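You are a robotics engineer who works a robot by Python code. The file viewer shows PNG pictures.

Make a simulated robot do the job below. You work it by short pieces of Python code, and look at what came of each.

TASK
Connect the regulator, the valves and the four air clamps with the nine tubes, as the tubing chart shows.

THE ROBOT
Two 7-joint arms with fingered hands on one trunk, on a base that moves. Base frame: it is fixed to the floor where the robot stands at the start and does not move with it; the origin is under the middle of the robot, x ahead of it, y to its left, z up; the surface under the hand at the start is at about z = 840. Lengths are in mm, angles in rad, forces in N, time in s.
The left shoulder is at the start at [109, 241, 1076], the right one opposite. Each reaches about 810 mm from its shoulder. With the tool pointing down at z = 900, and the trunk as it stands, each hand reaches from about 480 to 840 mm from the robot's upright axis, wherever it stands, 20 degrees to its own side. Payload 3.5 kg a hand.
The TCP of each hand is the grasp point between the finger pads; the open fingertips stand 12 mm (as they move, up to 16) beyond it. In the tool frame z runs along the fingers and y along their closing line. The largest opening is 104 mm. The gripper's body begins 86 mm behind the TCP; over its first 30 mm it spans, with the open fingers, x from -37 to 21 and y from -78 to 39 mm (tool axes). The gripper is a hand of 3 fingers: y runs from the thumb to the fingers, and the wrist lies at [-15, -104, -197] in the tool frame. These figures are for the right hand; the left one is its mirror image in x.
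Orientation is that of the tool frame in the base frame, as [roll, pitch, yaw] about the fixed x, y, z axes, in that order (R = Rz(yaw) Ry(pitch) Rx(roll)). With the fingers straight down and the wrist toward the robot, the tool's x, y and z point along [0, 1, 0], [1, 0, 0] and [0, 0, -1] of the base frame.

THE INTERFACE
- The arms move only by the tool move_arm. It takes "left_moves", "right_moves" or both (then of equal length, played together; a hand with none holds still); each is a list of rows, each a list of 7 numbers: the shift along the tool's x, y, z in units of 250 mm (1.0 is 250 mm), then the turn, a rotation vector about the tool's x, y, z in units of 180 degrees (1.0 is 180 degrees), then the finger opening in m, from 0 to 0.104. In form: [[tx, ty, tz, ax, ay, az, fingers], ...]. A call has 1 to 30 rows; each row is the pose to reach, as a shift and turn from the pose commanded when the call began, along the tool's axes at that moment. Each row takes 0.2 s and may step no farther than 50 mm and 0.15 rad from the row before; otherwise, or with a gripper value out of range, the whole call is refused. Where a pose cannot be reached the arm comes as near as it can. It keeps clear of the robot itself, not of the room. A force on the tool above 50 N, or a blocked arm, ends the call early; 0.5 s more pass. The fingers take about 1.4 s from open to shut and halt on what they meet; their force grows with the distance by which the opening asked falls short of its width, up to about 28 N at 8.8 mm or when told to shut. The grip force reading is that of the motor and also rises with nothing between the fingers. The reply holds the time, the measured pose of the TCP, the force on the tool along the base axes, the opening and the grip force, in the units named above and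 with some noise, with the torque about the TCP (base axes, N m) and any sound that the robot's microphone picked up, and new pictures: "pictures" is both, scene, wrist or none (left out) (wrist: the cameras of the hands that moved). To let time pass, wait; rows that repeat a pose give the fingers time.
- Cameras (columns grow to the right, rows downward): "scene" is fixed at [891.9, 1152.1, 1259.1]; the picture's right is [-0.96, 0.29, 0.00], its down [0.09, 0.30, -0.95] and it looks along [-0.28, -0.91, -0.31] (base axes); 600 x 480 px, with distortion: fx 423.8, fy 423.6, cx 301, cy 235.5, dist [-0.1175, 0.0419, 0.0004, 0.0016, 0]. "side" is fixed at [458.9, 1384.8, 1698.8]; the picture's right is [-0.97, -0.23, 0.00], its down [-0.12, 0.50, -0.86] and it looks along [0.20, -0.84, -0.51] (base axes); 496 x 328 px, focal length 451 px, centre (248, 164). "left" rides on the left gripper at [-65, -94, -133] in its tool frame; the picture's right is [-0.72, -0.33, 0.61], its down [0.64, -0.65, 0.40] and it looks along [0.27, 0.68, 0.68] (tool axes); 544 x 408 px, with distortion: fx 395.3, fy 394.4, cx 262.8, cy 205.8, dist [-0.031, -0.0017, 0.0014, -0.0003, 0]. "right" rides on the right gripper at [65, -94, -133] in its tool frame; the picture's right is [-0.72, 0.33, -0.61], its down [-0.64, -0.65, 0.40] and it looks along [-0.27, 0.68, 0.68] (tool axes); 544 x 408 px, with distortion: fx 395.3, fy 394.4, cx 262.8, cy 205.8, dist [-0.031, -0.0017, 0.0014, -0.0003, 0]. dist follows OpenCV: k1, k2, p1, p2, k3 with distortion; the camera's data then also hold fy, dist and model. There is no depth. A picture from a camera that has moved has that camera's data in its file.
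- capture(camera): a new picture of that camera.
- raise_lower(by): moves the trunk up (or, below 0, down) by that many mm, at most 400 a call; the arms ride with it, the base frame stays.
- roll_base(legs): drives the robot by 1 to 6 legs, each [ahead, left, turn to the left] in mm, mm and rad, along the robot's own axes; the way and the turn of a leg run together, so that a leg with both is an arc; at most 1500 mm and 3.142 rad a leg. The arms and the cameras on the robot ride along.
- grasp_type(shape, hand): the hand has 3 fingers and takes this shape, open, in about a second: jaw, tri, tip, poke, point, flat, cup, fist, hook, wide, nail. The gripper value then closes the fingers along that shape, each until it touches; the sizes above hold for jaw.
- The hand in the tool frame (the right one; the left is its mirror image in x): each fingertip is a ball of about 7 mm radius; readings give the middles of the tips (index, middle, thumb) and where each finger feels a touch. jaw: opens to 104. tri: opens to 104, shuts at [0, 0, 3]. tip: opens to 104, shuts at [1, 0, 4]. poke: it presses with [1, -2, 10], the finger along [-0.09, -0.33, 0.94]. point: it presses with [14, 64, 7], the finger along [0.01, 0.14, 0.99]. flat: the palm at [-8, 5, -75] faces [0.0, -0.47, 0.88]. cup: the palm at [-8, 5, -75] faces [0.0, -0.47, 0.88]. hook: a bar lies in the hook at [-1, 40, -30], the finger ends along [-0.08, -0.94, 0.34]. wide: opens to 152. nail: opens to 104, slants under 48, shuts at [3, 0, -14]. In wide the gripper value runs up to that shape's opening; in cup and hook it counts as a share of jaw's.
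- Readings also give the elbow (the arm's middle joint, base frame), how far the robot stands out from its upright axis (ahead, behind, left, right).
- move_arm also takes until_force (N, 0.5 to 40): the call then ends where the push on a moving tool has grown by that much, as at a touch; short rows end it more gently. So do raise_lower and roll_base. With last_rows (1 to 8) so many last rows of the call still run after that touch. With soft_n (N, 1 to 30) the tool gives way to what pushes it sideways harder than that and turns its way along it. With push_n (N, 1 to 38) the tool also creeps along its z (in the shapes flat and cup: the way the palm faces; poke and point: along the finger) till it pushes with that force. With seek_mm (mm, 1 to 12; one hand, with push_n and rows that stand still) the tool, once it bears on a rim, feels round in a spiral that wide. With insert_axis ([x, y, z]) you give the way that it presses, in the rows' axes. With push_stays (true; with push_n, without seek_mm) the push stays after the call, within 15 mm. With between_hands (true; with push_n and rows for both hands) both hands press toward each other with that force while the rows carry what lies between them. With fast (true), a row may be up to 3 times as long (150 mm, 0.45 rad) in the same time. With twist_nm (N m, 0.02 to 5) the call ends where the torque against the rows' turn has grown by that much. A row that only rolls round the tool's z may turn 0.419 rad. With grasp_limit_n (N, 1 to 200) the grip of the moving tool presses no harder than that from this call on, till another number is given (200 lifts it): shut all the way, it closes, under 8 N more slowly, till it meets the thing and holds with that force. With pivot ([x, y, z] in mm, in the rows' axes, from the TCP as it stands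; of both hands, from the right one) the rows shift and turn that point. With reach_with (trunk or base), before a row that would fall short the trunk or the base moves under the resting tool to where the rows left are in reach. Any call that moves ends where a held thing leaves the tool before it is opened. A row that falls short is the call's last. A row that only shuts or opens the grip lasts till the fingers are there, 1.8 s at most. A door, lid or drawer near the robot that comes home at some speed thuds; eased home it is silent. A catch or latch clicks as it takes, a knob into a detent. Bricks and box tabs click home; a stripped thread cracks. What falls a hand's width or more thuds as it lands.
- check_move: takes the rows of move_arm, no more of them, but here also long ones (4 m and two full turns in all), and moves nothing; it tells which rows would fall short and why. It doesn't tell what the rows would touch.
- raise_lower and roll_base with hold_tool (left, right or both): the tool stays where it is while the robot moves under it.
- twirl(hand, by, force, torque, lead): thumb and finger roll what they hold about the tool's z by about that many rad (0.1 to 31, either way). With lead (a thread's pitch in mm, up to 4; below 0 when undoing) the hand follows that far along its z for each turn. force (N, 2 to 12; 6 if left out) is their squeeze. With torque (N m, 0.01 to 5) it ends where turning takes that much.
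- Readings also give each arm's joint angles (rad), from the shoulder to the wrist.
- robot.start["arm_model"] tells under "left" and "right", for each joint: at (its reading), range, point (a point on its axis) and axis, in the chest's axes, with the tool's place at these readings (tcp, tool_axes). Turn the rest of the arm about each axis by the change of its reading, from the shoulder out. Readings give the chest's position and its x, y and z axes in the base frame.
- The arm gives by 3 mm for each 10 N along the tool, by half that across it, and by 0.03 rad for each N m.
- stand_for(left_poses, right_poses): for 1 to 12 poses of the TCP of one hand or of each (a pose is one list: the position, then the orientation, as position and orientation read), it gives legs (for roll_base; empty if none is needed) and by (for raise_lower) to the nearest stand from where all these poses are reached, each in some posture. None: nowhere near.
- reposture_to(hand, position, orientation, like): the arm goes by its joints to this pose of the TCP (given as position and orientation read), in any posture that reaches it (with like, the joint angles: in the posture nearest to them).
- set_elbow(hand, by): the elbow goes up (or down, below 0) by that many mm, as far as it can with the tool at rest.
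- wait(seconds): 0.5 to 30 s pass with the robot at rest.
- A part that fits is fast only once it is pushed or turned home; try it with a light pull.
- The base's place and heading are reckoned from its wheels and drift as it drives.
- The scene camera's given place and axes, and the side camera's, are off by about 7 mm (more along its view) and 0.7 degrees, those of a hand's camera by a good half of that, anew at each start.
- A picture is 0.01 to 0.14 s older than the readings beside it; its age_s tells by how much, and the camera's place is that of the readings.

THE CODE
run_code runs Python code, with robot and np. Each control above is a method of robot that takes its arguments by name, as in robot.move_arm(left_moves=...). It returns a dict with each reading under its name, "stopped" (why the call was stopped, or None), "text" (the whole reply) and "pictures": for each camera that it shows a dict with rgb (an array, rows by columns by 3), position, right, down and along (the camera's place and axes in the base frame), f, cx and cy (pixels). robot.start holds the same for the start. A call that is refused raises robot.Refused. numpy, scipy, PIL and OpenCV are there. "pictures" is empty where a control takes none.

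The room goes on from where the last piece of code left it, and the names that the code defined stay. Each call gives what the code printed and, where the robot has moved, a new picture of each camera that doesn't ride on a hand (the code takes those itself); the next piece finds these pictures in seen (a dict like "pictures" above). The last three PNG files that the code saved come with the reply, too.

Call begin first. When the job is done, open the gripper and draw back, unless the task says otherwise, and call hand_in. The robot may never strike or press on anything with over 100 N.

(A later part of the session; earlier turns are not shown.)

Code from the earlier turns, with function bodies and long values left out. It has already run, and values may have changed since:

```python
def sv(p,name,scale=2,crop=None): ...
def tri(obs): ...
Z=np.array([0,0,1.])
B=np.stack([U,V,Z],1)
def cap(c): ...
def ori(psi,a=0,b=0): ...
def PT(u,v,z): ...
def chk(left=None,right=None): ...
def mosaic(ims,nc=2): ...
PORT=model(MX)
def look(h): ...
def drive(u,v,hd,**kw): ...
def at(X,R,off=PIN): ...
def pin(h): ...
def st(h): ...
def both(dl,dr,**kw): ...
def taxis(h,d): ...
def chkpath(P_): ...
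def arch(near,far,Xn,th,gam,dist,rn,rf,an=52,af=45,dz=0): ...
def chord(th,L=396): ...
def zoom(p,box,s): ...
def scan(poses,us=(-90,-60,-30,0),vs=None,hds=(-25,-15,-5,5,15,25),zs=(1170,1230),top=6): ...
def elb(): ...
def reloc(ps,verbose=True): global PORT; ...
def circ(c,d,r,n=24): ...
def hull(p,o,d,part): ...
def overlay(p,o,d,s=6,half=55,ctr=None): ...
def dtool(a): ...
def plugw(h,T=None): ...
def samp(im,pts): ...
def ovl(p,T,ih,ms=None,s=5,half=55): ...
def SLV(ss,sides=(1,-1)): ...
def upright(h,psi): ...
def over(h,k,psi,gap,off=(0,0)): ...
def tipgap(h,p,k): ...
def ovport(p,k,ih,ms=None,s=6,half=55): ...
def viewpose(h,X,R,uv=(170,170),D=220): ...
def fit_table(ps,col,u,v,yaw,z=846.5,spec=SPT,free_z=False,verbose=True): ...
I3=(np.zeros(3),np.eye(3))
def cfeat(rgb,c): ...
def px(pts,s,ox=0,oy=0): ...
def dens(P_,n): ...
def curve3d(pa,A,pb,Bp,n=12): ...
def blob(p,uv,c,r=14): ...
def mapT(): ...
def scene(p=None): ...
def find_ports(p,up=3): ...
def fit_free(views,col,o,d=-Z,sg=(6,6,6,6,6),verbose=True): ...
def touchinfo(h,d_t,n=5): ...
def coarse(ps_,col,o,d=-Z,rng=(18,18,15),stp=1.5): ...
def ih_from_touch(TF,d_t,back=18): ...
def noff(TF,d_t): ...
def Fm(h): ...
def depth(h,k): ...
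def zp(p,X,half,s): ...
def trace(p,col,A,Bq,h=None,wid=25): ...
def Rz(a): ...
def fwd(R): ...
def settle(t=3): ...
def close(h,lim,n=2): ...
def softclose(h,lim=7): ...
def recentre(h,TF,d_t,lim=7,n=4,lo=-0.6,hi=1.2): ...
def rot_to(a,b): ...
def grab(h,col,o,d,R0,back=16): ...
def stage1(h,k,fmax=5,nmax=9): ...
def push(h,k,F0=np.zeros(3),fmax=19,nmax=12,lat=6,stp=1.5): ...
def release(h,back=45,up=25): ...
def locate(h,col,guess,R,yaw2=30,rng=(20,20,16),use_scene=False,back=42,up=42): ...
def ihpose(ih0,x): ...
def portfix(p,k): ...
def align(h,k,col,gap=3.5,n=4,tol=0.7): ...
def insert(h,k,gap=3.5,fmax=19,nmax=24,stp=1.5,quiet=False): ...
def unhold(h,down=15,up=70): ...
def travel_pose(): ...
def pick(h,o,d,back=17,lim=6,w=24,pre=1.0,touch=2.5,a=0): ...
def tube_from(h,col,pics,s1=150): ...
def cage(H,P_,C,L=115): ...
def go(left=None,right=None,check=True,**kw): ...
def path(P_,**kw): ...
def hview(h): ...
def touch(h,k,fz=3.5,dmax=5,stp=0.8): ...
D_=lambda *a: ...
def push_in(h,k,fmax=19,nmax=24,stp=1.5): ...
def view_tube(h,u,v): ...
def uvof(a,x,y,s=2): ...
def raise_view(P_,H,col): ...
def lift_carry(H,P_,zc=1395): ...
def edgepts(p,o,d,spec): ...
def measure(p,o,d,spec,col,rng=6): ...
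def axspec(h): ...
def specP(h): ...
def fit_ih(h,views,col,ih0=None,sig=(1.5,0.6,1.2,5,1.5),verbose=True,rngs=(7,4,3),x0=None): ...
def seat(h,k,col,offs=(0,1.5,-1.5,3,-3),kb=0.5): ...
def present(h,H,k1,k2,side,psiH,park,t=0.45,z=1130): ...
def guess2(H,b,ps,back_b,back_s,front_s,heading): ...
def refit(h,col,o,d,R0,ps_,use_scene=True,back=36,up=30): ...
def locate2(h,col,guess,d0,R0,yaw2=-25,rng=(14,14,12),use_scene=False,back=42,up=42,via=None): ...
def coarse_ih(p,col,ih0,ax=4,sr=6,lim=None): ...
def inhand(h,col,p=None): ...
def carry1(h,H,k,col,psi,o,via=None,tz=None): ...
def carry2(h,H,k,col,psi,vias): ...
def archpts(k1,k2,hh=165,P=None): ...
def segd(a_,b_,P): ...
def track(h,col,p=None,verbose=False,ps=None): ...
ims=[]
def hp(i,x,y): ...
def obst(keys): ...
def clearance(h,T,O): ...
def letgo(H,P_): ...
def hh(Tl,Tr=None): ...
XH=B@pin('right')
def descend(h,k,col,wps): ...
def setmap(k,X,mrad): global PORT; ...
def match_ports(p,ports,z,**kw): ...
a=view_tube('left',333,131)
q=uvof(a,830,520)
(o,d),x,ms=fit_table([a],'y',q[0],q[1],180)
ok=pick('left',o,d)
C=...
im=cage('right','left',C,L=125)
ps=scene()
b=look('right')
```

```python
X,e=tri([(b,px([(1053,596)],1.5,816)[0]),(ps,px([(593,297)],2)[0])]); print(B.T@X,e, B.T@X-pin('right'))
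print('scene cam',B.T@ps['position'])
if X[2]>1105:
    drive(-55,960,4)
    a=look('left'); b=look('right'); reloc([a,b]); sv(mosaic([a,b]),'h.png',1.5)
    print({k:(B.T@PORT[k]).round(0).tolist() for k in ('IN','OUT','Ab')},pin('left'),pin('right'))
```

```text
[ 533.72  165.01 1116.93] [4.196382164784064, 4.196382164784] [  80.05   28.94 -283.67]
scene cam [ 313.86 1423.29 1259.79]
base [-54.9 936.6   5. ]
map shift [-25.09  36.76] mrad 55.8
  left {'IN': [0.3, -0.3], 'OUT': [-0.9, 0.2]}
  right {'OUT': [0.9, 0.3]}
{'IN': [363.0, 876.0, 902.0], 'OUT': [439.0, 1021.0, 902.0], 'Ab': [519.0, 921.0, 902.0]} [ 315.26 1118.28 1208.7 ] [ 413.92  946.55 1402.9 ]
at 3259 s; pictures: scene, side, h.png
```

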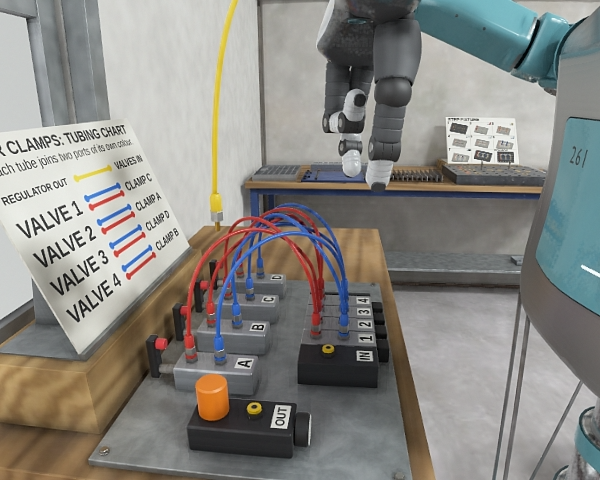

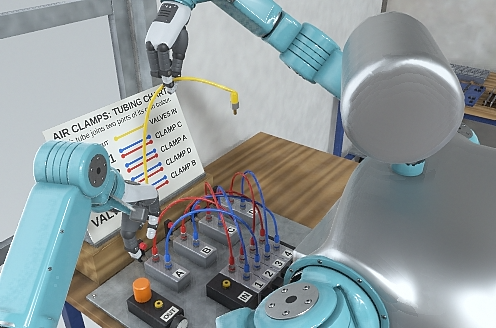

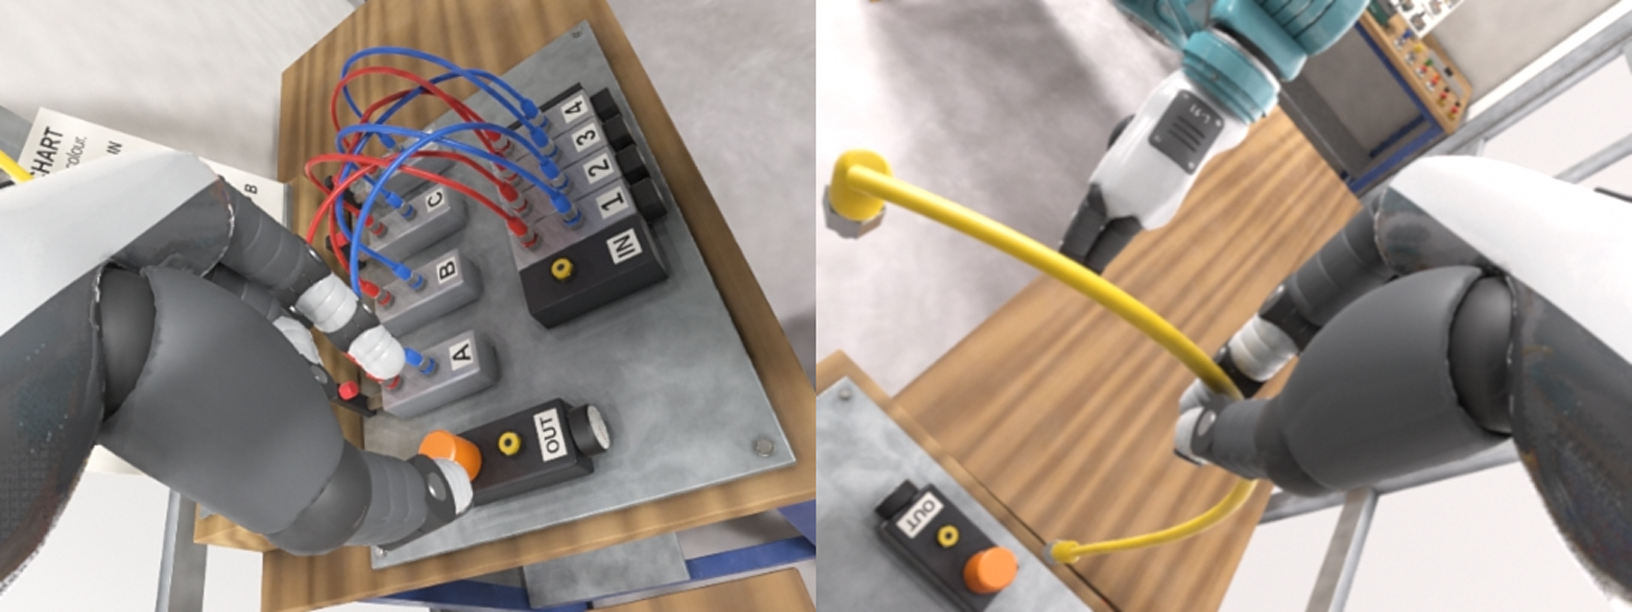

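```python
go(left=at(PT(340,1130,1130),ori(-85,25)),step=15,until_force=3)
print(chk(right=at(PT(385,965,1290),ori(125,0))).split('\n')[0])
go(right=at(PT(385,965,1290),ori(125,0)),step=8,astep=0.04,until_force=3)
settle(6); st('right'); elb()
ps=scene(); b=look('right'); a=look('left'); sd_=cap('side')
sv(ps,'s.png',2); sv(mosaic([a,b]),'h.png',1.5)
```

```text
every row is in reach
right pin [ 384.53  964.59 1288.2 ] F [-0.37 -0.15 -0.6 ] w 0.0 g 6.6 tips [[2.0, 5.2, 3.6], [-0.9, -3.9, 3.2]] touch None
elbows [ 102.55 1424.04 1201.3 ] [ 307.19  691.93 1356.4 ]
at 3280 s; pictures: scene, side, s.png, h.png
```

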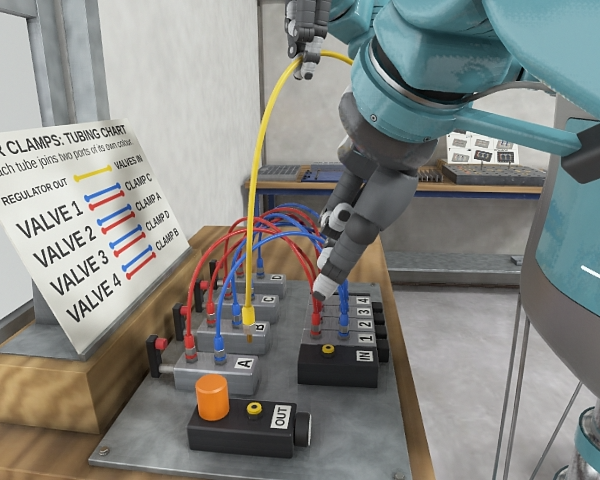

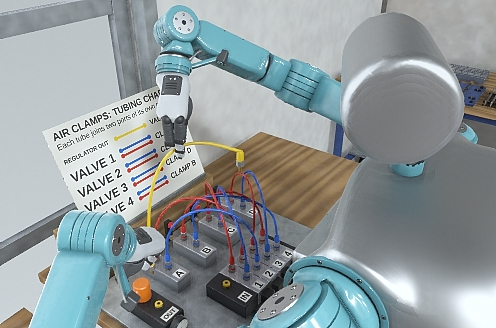

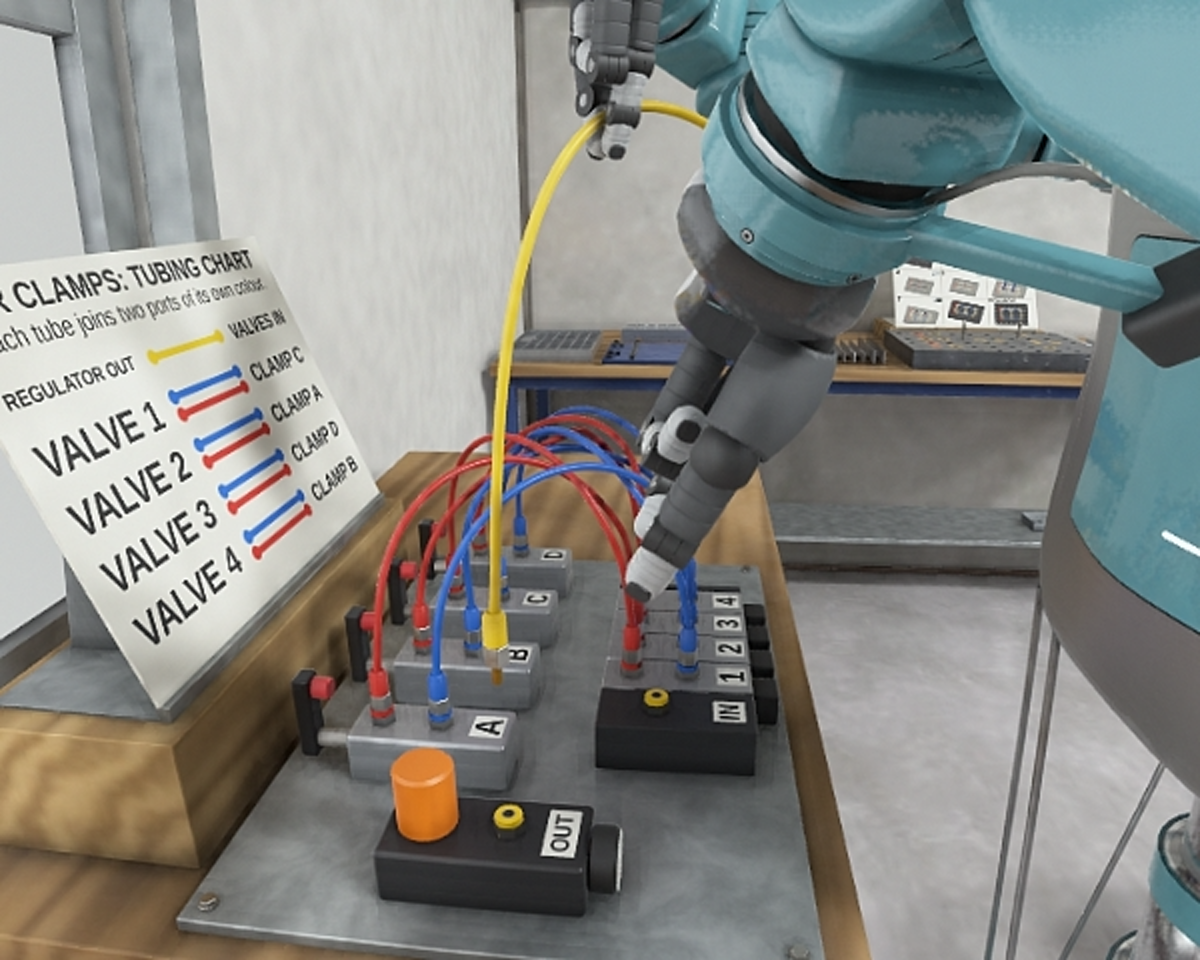

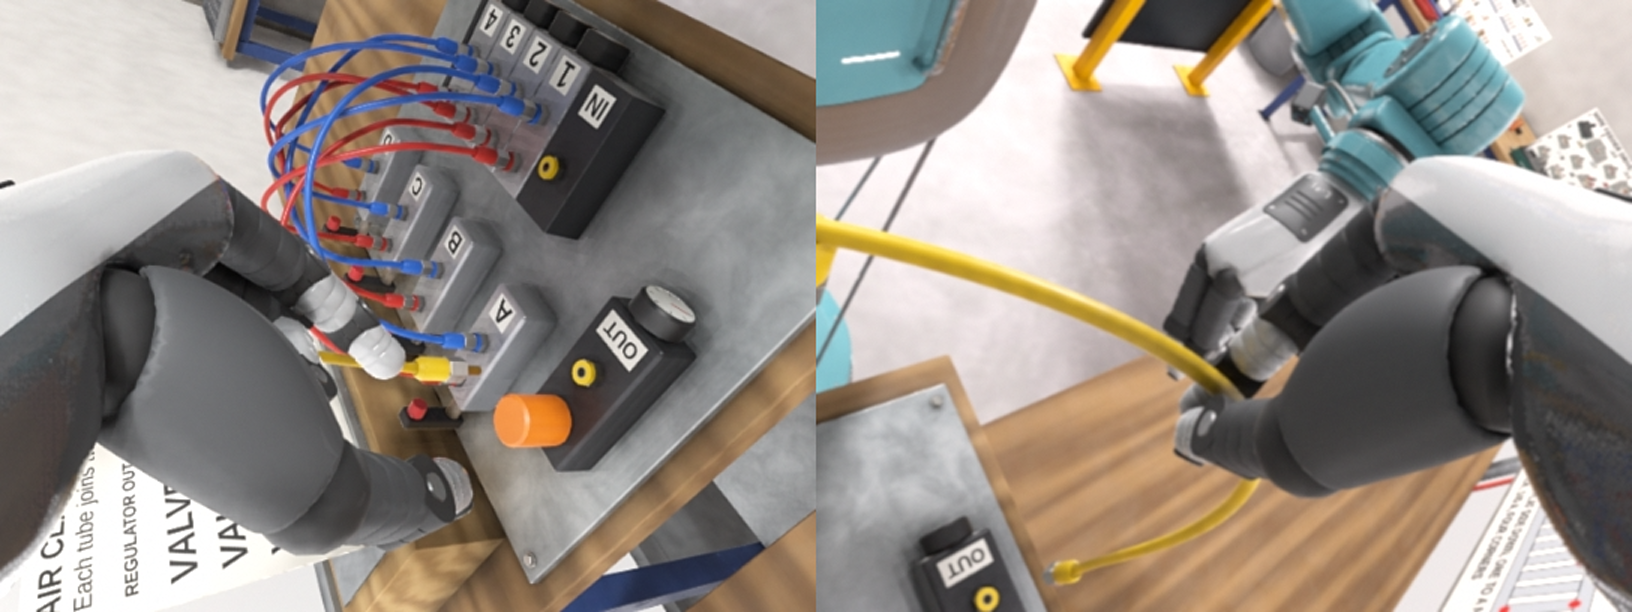

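```python
T=at(PT(325,1060,1200),ori(-100,35)); print(chk(left=T).split('\n')[0], hh(T))
go(left=T,step=12,until_force=3); settle(1)
a=look('left'); sv(a,'h.png',2)
sd_=robot.capture(camera='side')['pictures']['side']; sv(zoom(sd_,(150,110,290,200),7),'o.png',1)
```

```text
every row is in reach (91, 1, 0)
at 3286 s; pictures: scene, side, h.png, o.png
```

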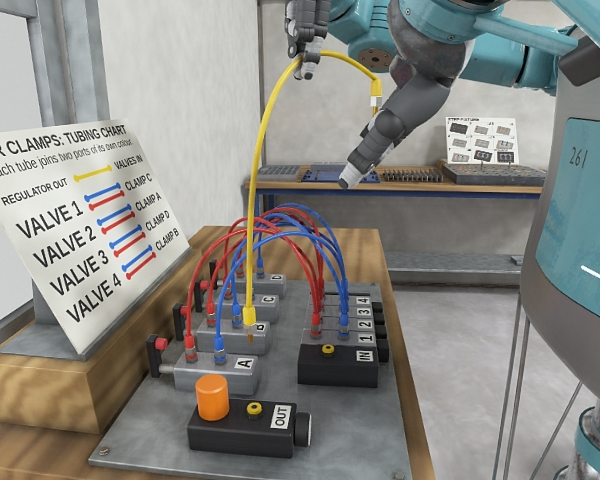

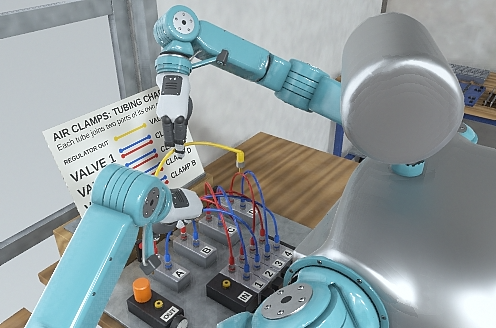

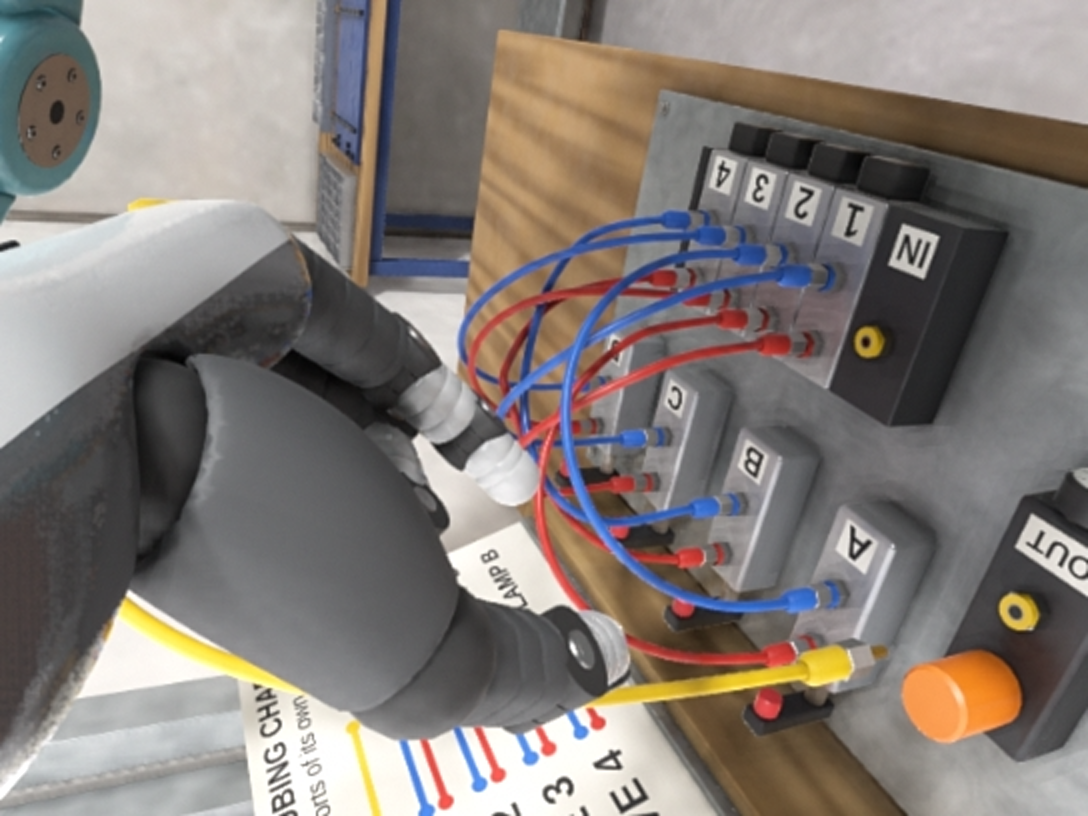

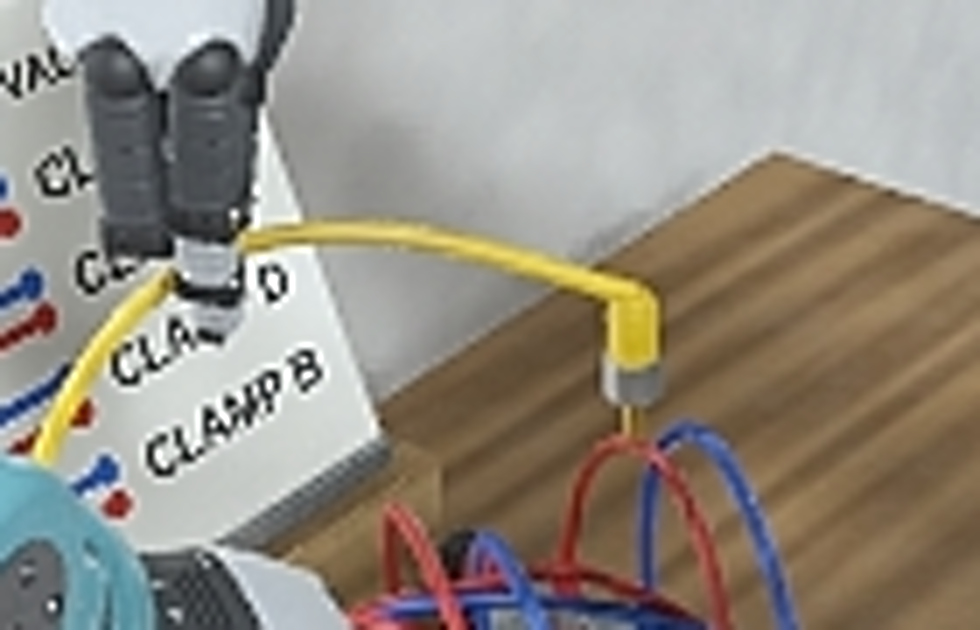

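```python
go(left=at(PT(300,1090,1090),ori(-90,40)),step=12,until_force=3)
XH=B@pin('right'); ims=[]
for al in (0,15,-15,0):
    T=at(XH,ori(125,al))
    try: go(right=T,step=5,astep=0.04,until_force=3)
    except RuntimeError as e: print(e); continue
    settle(3); ps=scene(); sd_=robot.capture(camera='side')['pictures']['side']
    ims.append(np.vstack([zoom(ps,(290,20,420,140),3),zoom(sd_,(160,110,290,200),3)]))
sv(np.hstack(ims),'o.png',1)
```

```text
Traceback (most recent call last):
  File "code249", line 1, in <module>
    go(left=at(PT(300,1090,1090),ori(-90,40)),step=12,until_force=3)
    ~~^^^^^^^^^^^^^^^^^^^^^^^^^^^^^^^^^^^^^^^^^^^^^^^^^^^^^^^^^^^^^^
  File "code100", line 7, in go
    if not t.startswith('every'): raise RuntimeError(t)
                                  ^^^^^^^^^^^^^^^^^^^^^
RuntimeError: left hand would fall short: row 1 (row 1: joint 4 at its end (1 is at the shoulder); short by 29.0 mm and 0.052 rad; the last pose is in reach with the trunk moved by 50.0 mm; with reach_with the robot looks for a place from which the rows are in reach)
at 3286 s; pictures: scene, side
```

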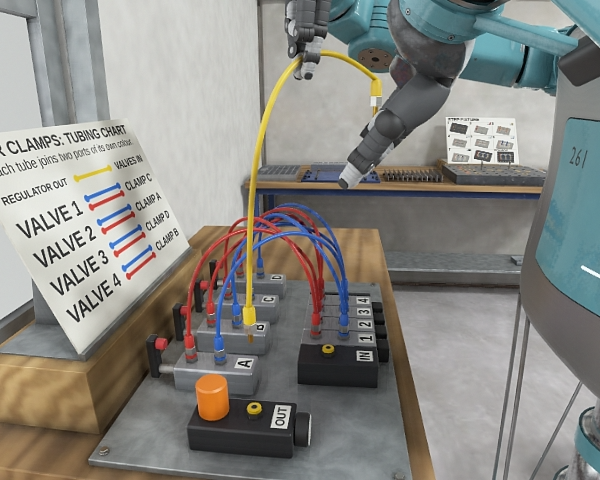

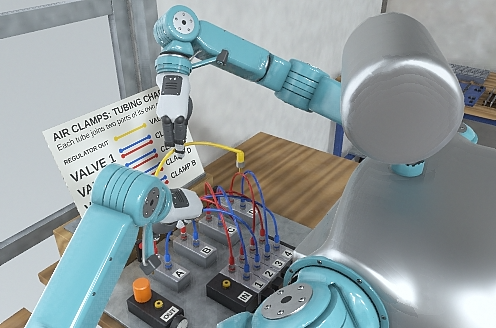

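```python
go(left=at(PT(350,1010,1080),ori(-95,35)),step=12,until_force=3)
XH=B@pin('right'); ims=[]
for al in (0,15,-15,0):
    T=at(XH,ori(125,al))
    try: go(right=T,step=5,astep=0.04,until_force=3)
    except RuntimeError as e: print(e); continue
    settle(3); ps=scene(); sd_=robot.capture(camera='side')['pictures']['side']
    ims.append(np.vstack([zoom(ps,(290,20,420,140),3),zoom(sd_,(160,110,290,200),3)]))
sv(np.hstack(ims),'o.png',1); sv(look('left'),'h.png',2)
```

```text
left off by 3.2 0.01
at 3313 s; pictures: scene, side, o.png, h.png
```

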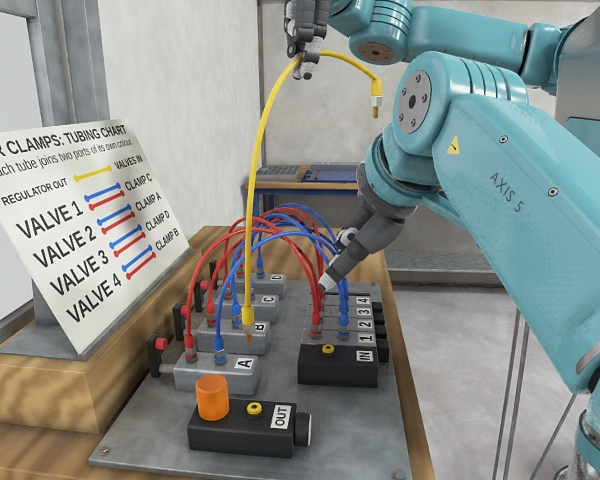

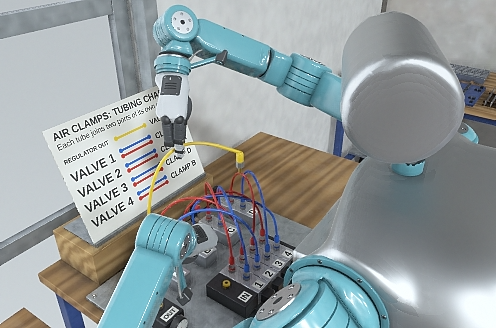

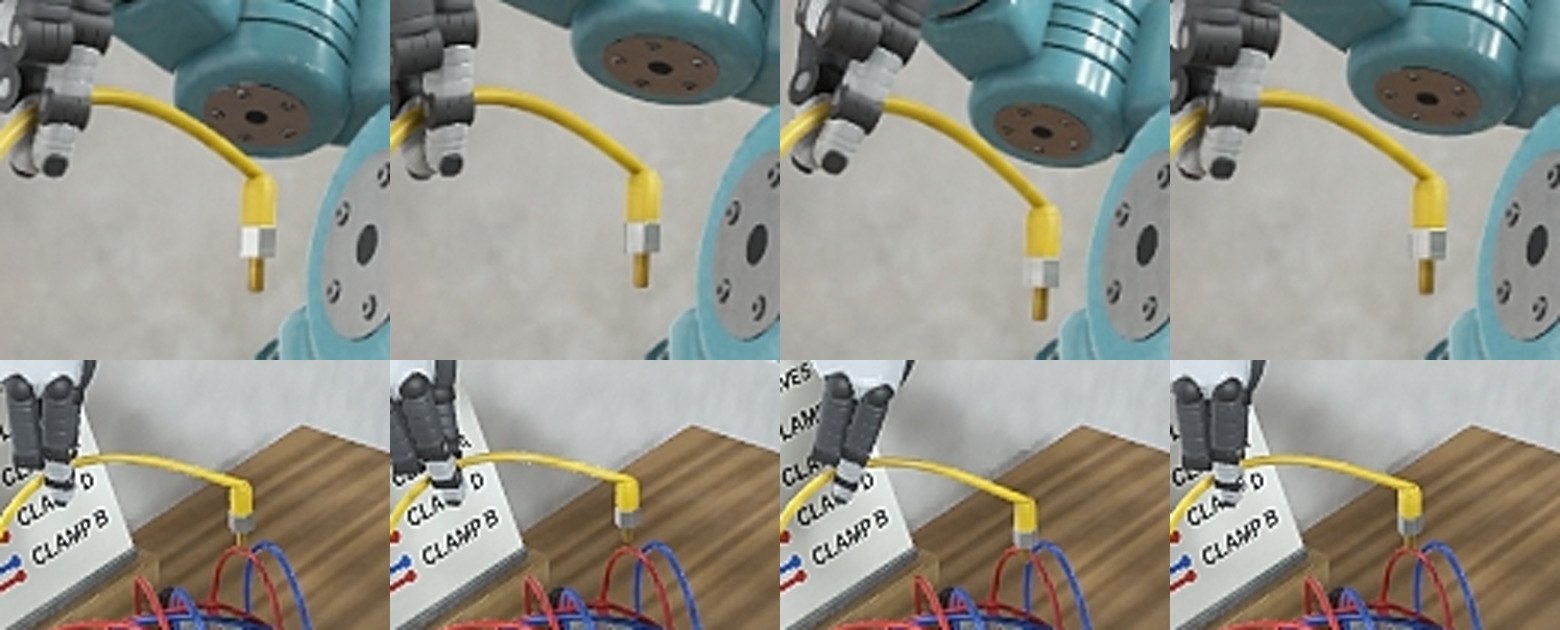

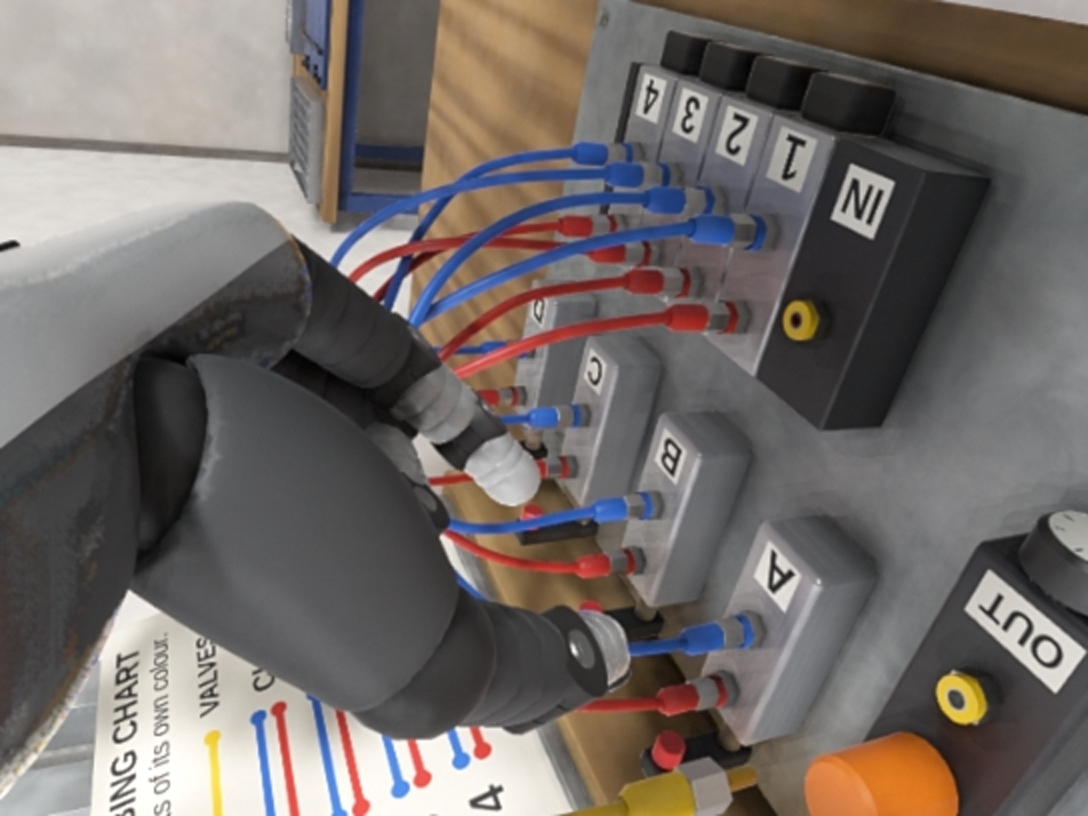

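```python
ps=scene(); a=look('left'); b=look('right')
g,e=tri([(a,px([(728,784)],2)[0]),(ps,np.array([249.5,333.]))]); print(B.T@g,e)
R0=ori(-100,42)
print(chk(left=at(PORT['OUT']+Z*8,R0)).split('\n')[0], chk(left=at(g+Z*16,R0)).split('\n')[0])
for yw in (-22,22,0):
    Ri=Rz(yw)@R0; X=g+(Z*58-fwd(Ri)*42-Ri[:,1]*18); print(yw,B.T@X,chk(left=at(X,Ri)).split('\n')[0][:150])
sv(ps,'s.png',2)
```

```text
[ 437.47 1027.24 1009.14] [0.4667053917502695, 0.46670539175019676]
every row is in reach every row is in reach
-22 [ 411.39 1064.76 1067.14] every row is in reach
22 [ 392.65 1036.11 1067.14] every row is in reach
0 [ 399.24 1052.26 1067.14] every row is in reach
at 3315 s; pictures: scene, side, s.png
```

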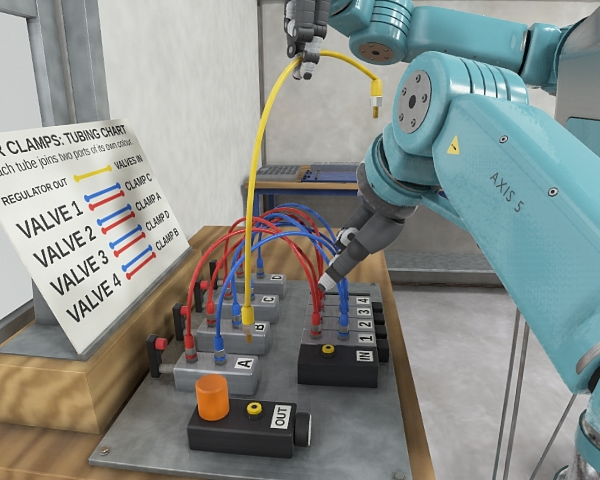

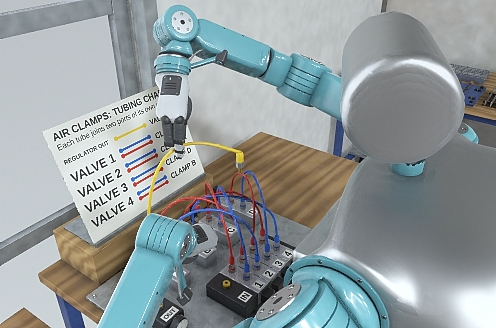

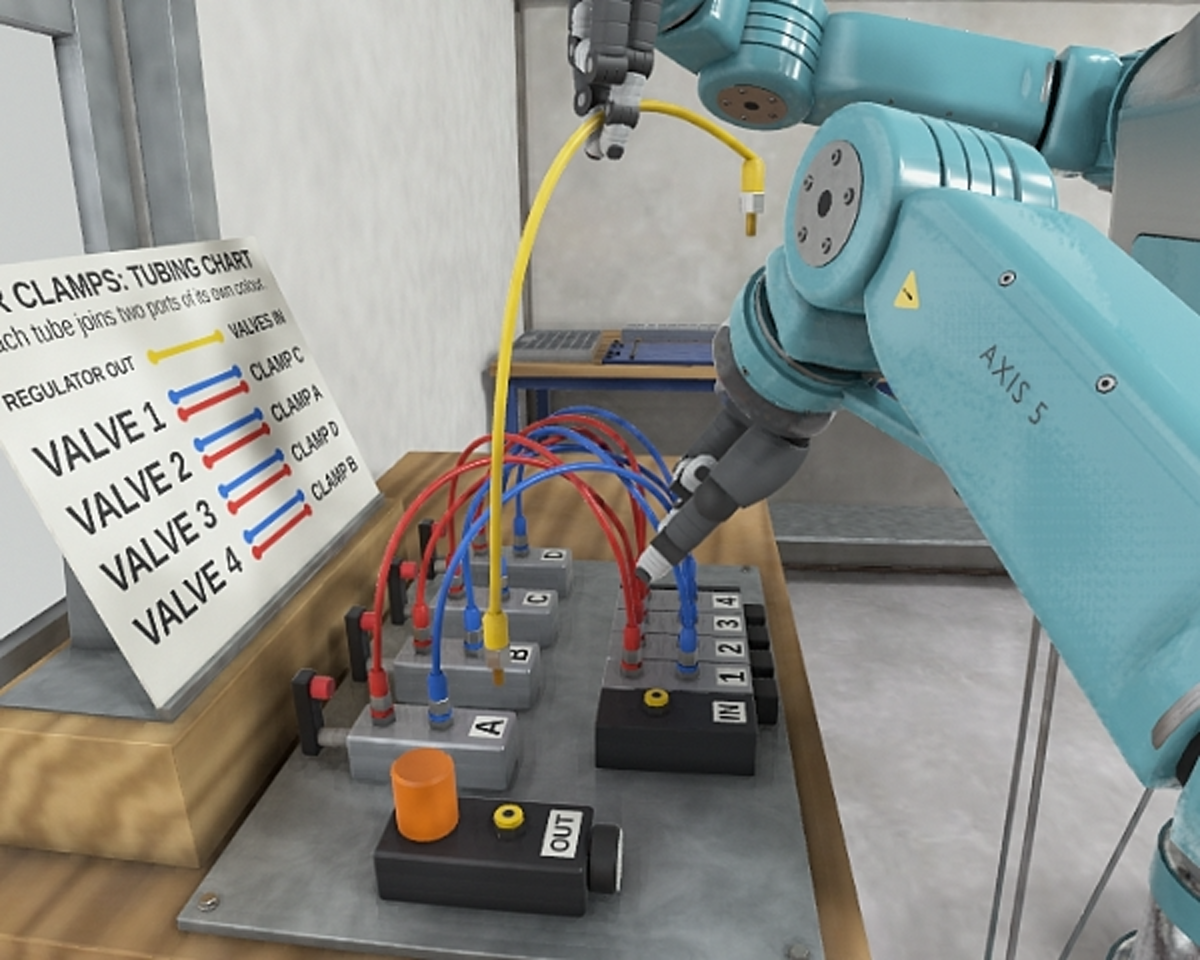

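```python
o,d,ps_=locate2('left','y',g,-Z,R0,yaw2=-22,rng=(10,10,10),via=D_(-25,0,0))
o,d,ps_=refit('left','y',o,d,R0,ps_,use_scene=False)
print(B.T@o,B.T@d); elb(); reloc(ps_)
```

```text
coarse [ 435.47 1029.24 1013.14] score 12.4
plug [ 436.37 1027.58 1013.28] dir [-0.01 -0.   -1.  ] pts [34, 33] rms 0.25 sd [0.07 0.22 0.13 0.31 0.45]
left off by 3.7 0.002
plug [ 436.27 1027.83 1013.72] dir [-0.01 -0.01 -1.  ] pts [34, 33, 34] rms 0.45 sd [0.07 0.18 0.13 0.3  0.39]
[ 436.27 1027.83 1013.72] [-0.01 -0.01 -1.  ]
elbows [ 128.71 1375.78 1154.1 ] [ 305.89  686.19 1371.8 ]
map shift [-23.19  36.32] mrad 66.6
  left {'OUT': [-0.5, -0.2]}
  left {'IN': [-0.4, 0.3], 'OUT': [-0.4, 0.4]}
  left {'IN': [0.5, -0.6], 'OUT': [0.9, -0.2]}
at 3331 s; pictures: scene, side, o.png
```

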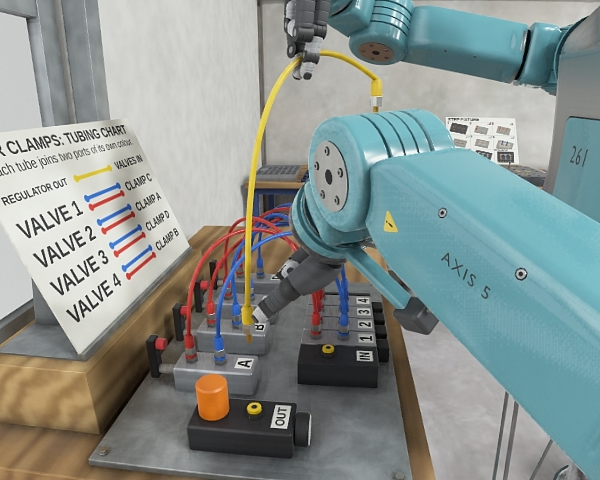

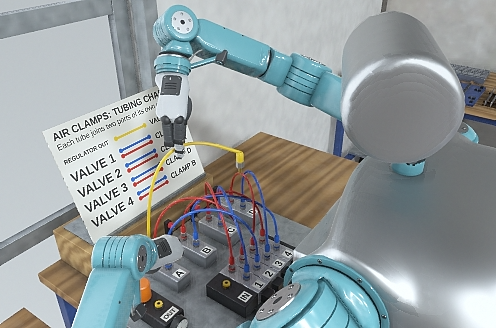

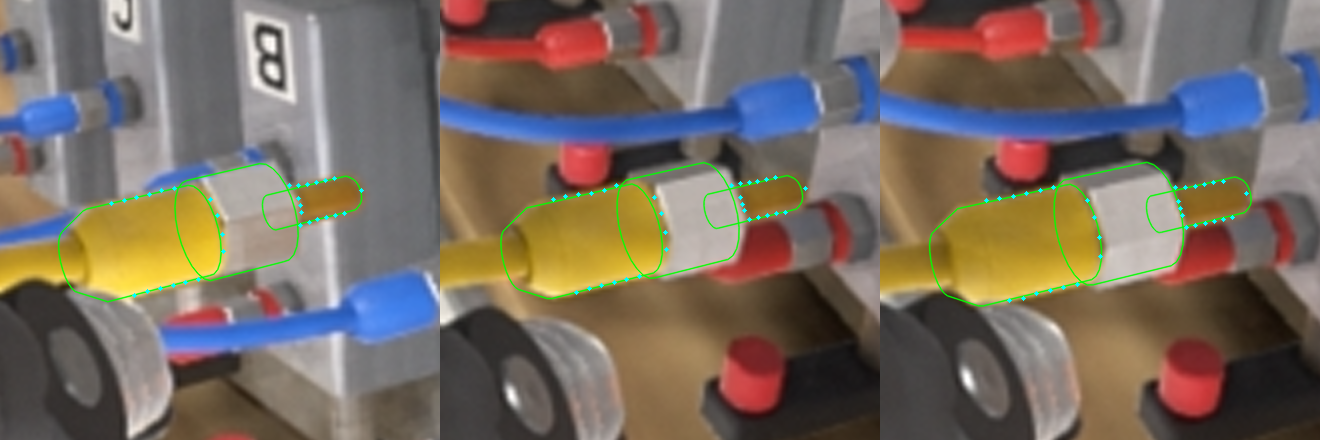

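```python
im=grab('left','y',o,d,R0); st('left'); st('right'); elb()
if im is not None: sv(im,'h.png',1)
sv(scene(),'s.png',2)
```

```text
touch [[-0.2, 6.2, 4.8], [0.1, -7.3, 4.2]] tips [[-1.1, 11.4, 4.9], [0.2, -13.8, 3.3]] | n of touch [-0.7  -0.54] n of tips [-0.12 -0.01] gap 25.2 g 6.8
 offset -0.77
touch [[-1.4, 7.1, 3.8], [0.4, -6.2, 4.0]] tips [[-1.6, 11.9, 5.9], [0.9, -11.9, 3.4]] | n of touch [ 0.84 -0.7 ] n of tips [-0.42 -0.6 ] gap 23.8 g 7.0
 offset 0.46
 in hand score 25.7 [-0.83  0.21  0.34] yaw -0.7 d [-0.67 -0.01  0.74]
left pin [ 438.73 1028.35 1029.48] F [ 0.11  0.26 -0.4 ] w 7.0 g 10.0 tips [[-0.5, 12.2, 4.4], [-1.6, -11.2, 3.2]] touch [[-1.5, 7.5, 3.8], None, [-0.9, -6.0, 2.8]]
right pin [ 385.64  964.81 1288.3 ] F [-0.41  0.48 -0.4 ] w 0.0 g 7.4 tips [[2.0, 5.2, 3.6], [-0.9, -3.9, 3.2]] touch None
elbows [ 142.41 1350.28 1139.3 ] [ 305.89  686.19 1371.8 ]
at 3356 s; pictures: scene, side, h.png, s.png
```

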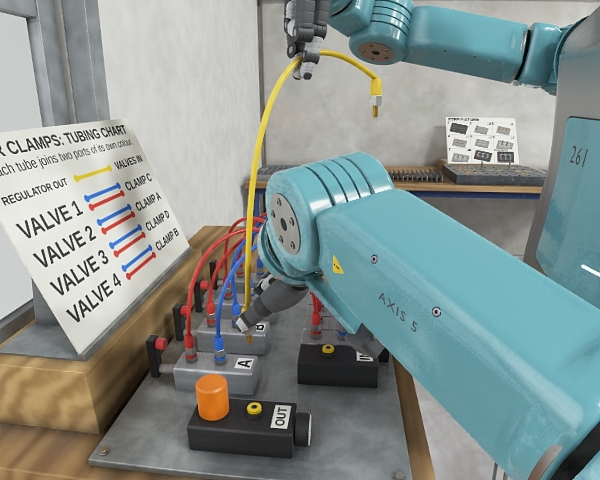

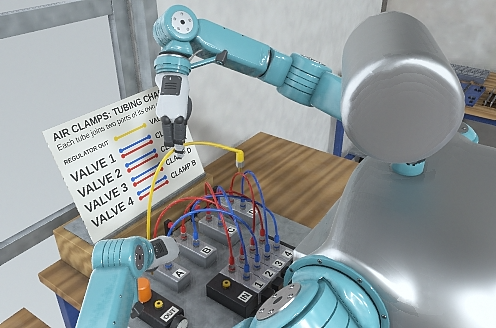

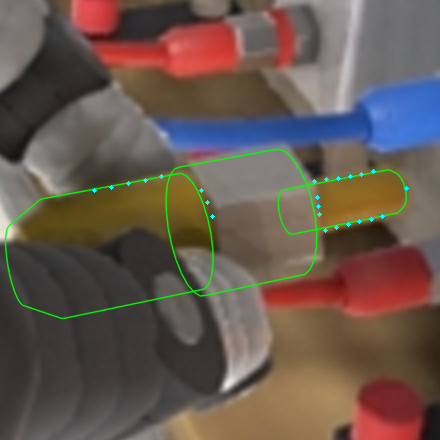

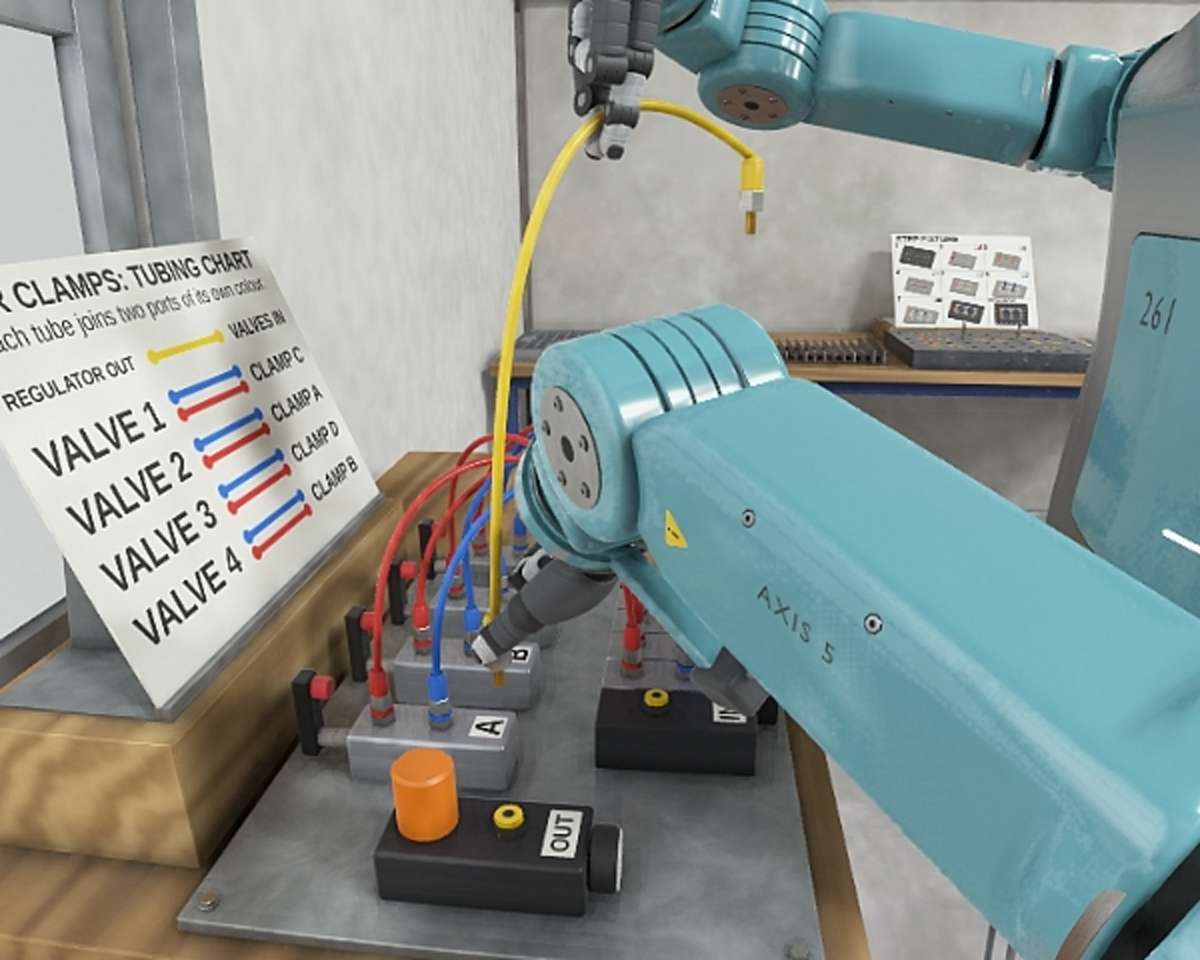

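```python
im2=carry1('left','right','OUT','y',-98,o,via=[(55,(-3,0))])
sv(im2,'o.png',1); sv(scene(),'s.png',2); sv(look('left'),'h.png',1.5)
```

```text
piv 0.4 [26]
right off by 3.4 0.002
piv 0.3 [26]
left pin [ 439.55 1020.91  940.98] F [ 0.22 -0.02 -0.5 ] w 7.3 g 10.1 tips [[-0.5, 12.2, 4.4], [0.2, -10.7, 2.9]] touch [[-0.5, 7.7, 4.3], None, [-0.4, -6.1, 2.5]]
right pin [ 385.28  957.3  1184.2 ] F [-0.02 -0.22  0.  ] w 0.0 g 7.6 tips [[2.0, 5.2, 3.6], [-0.9, -3.9, 3.2]] touch None
elbows [ 124.05 1334.77 1108.5 ] [ 306.32  661.37 1311.7 ]
every row is in reach
at 3368 s; pictures: scene, side, o.png, s.png, h.png
```

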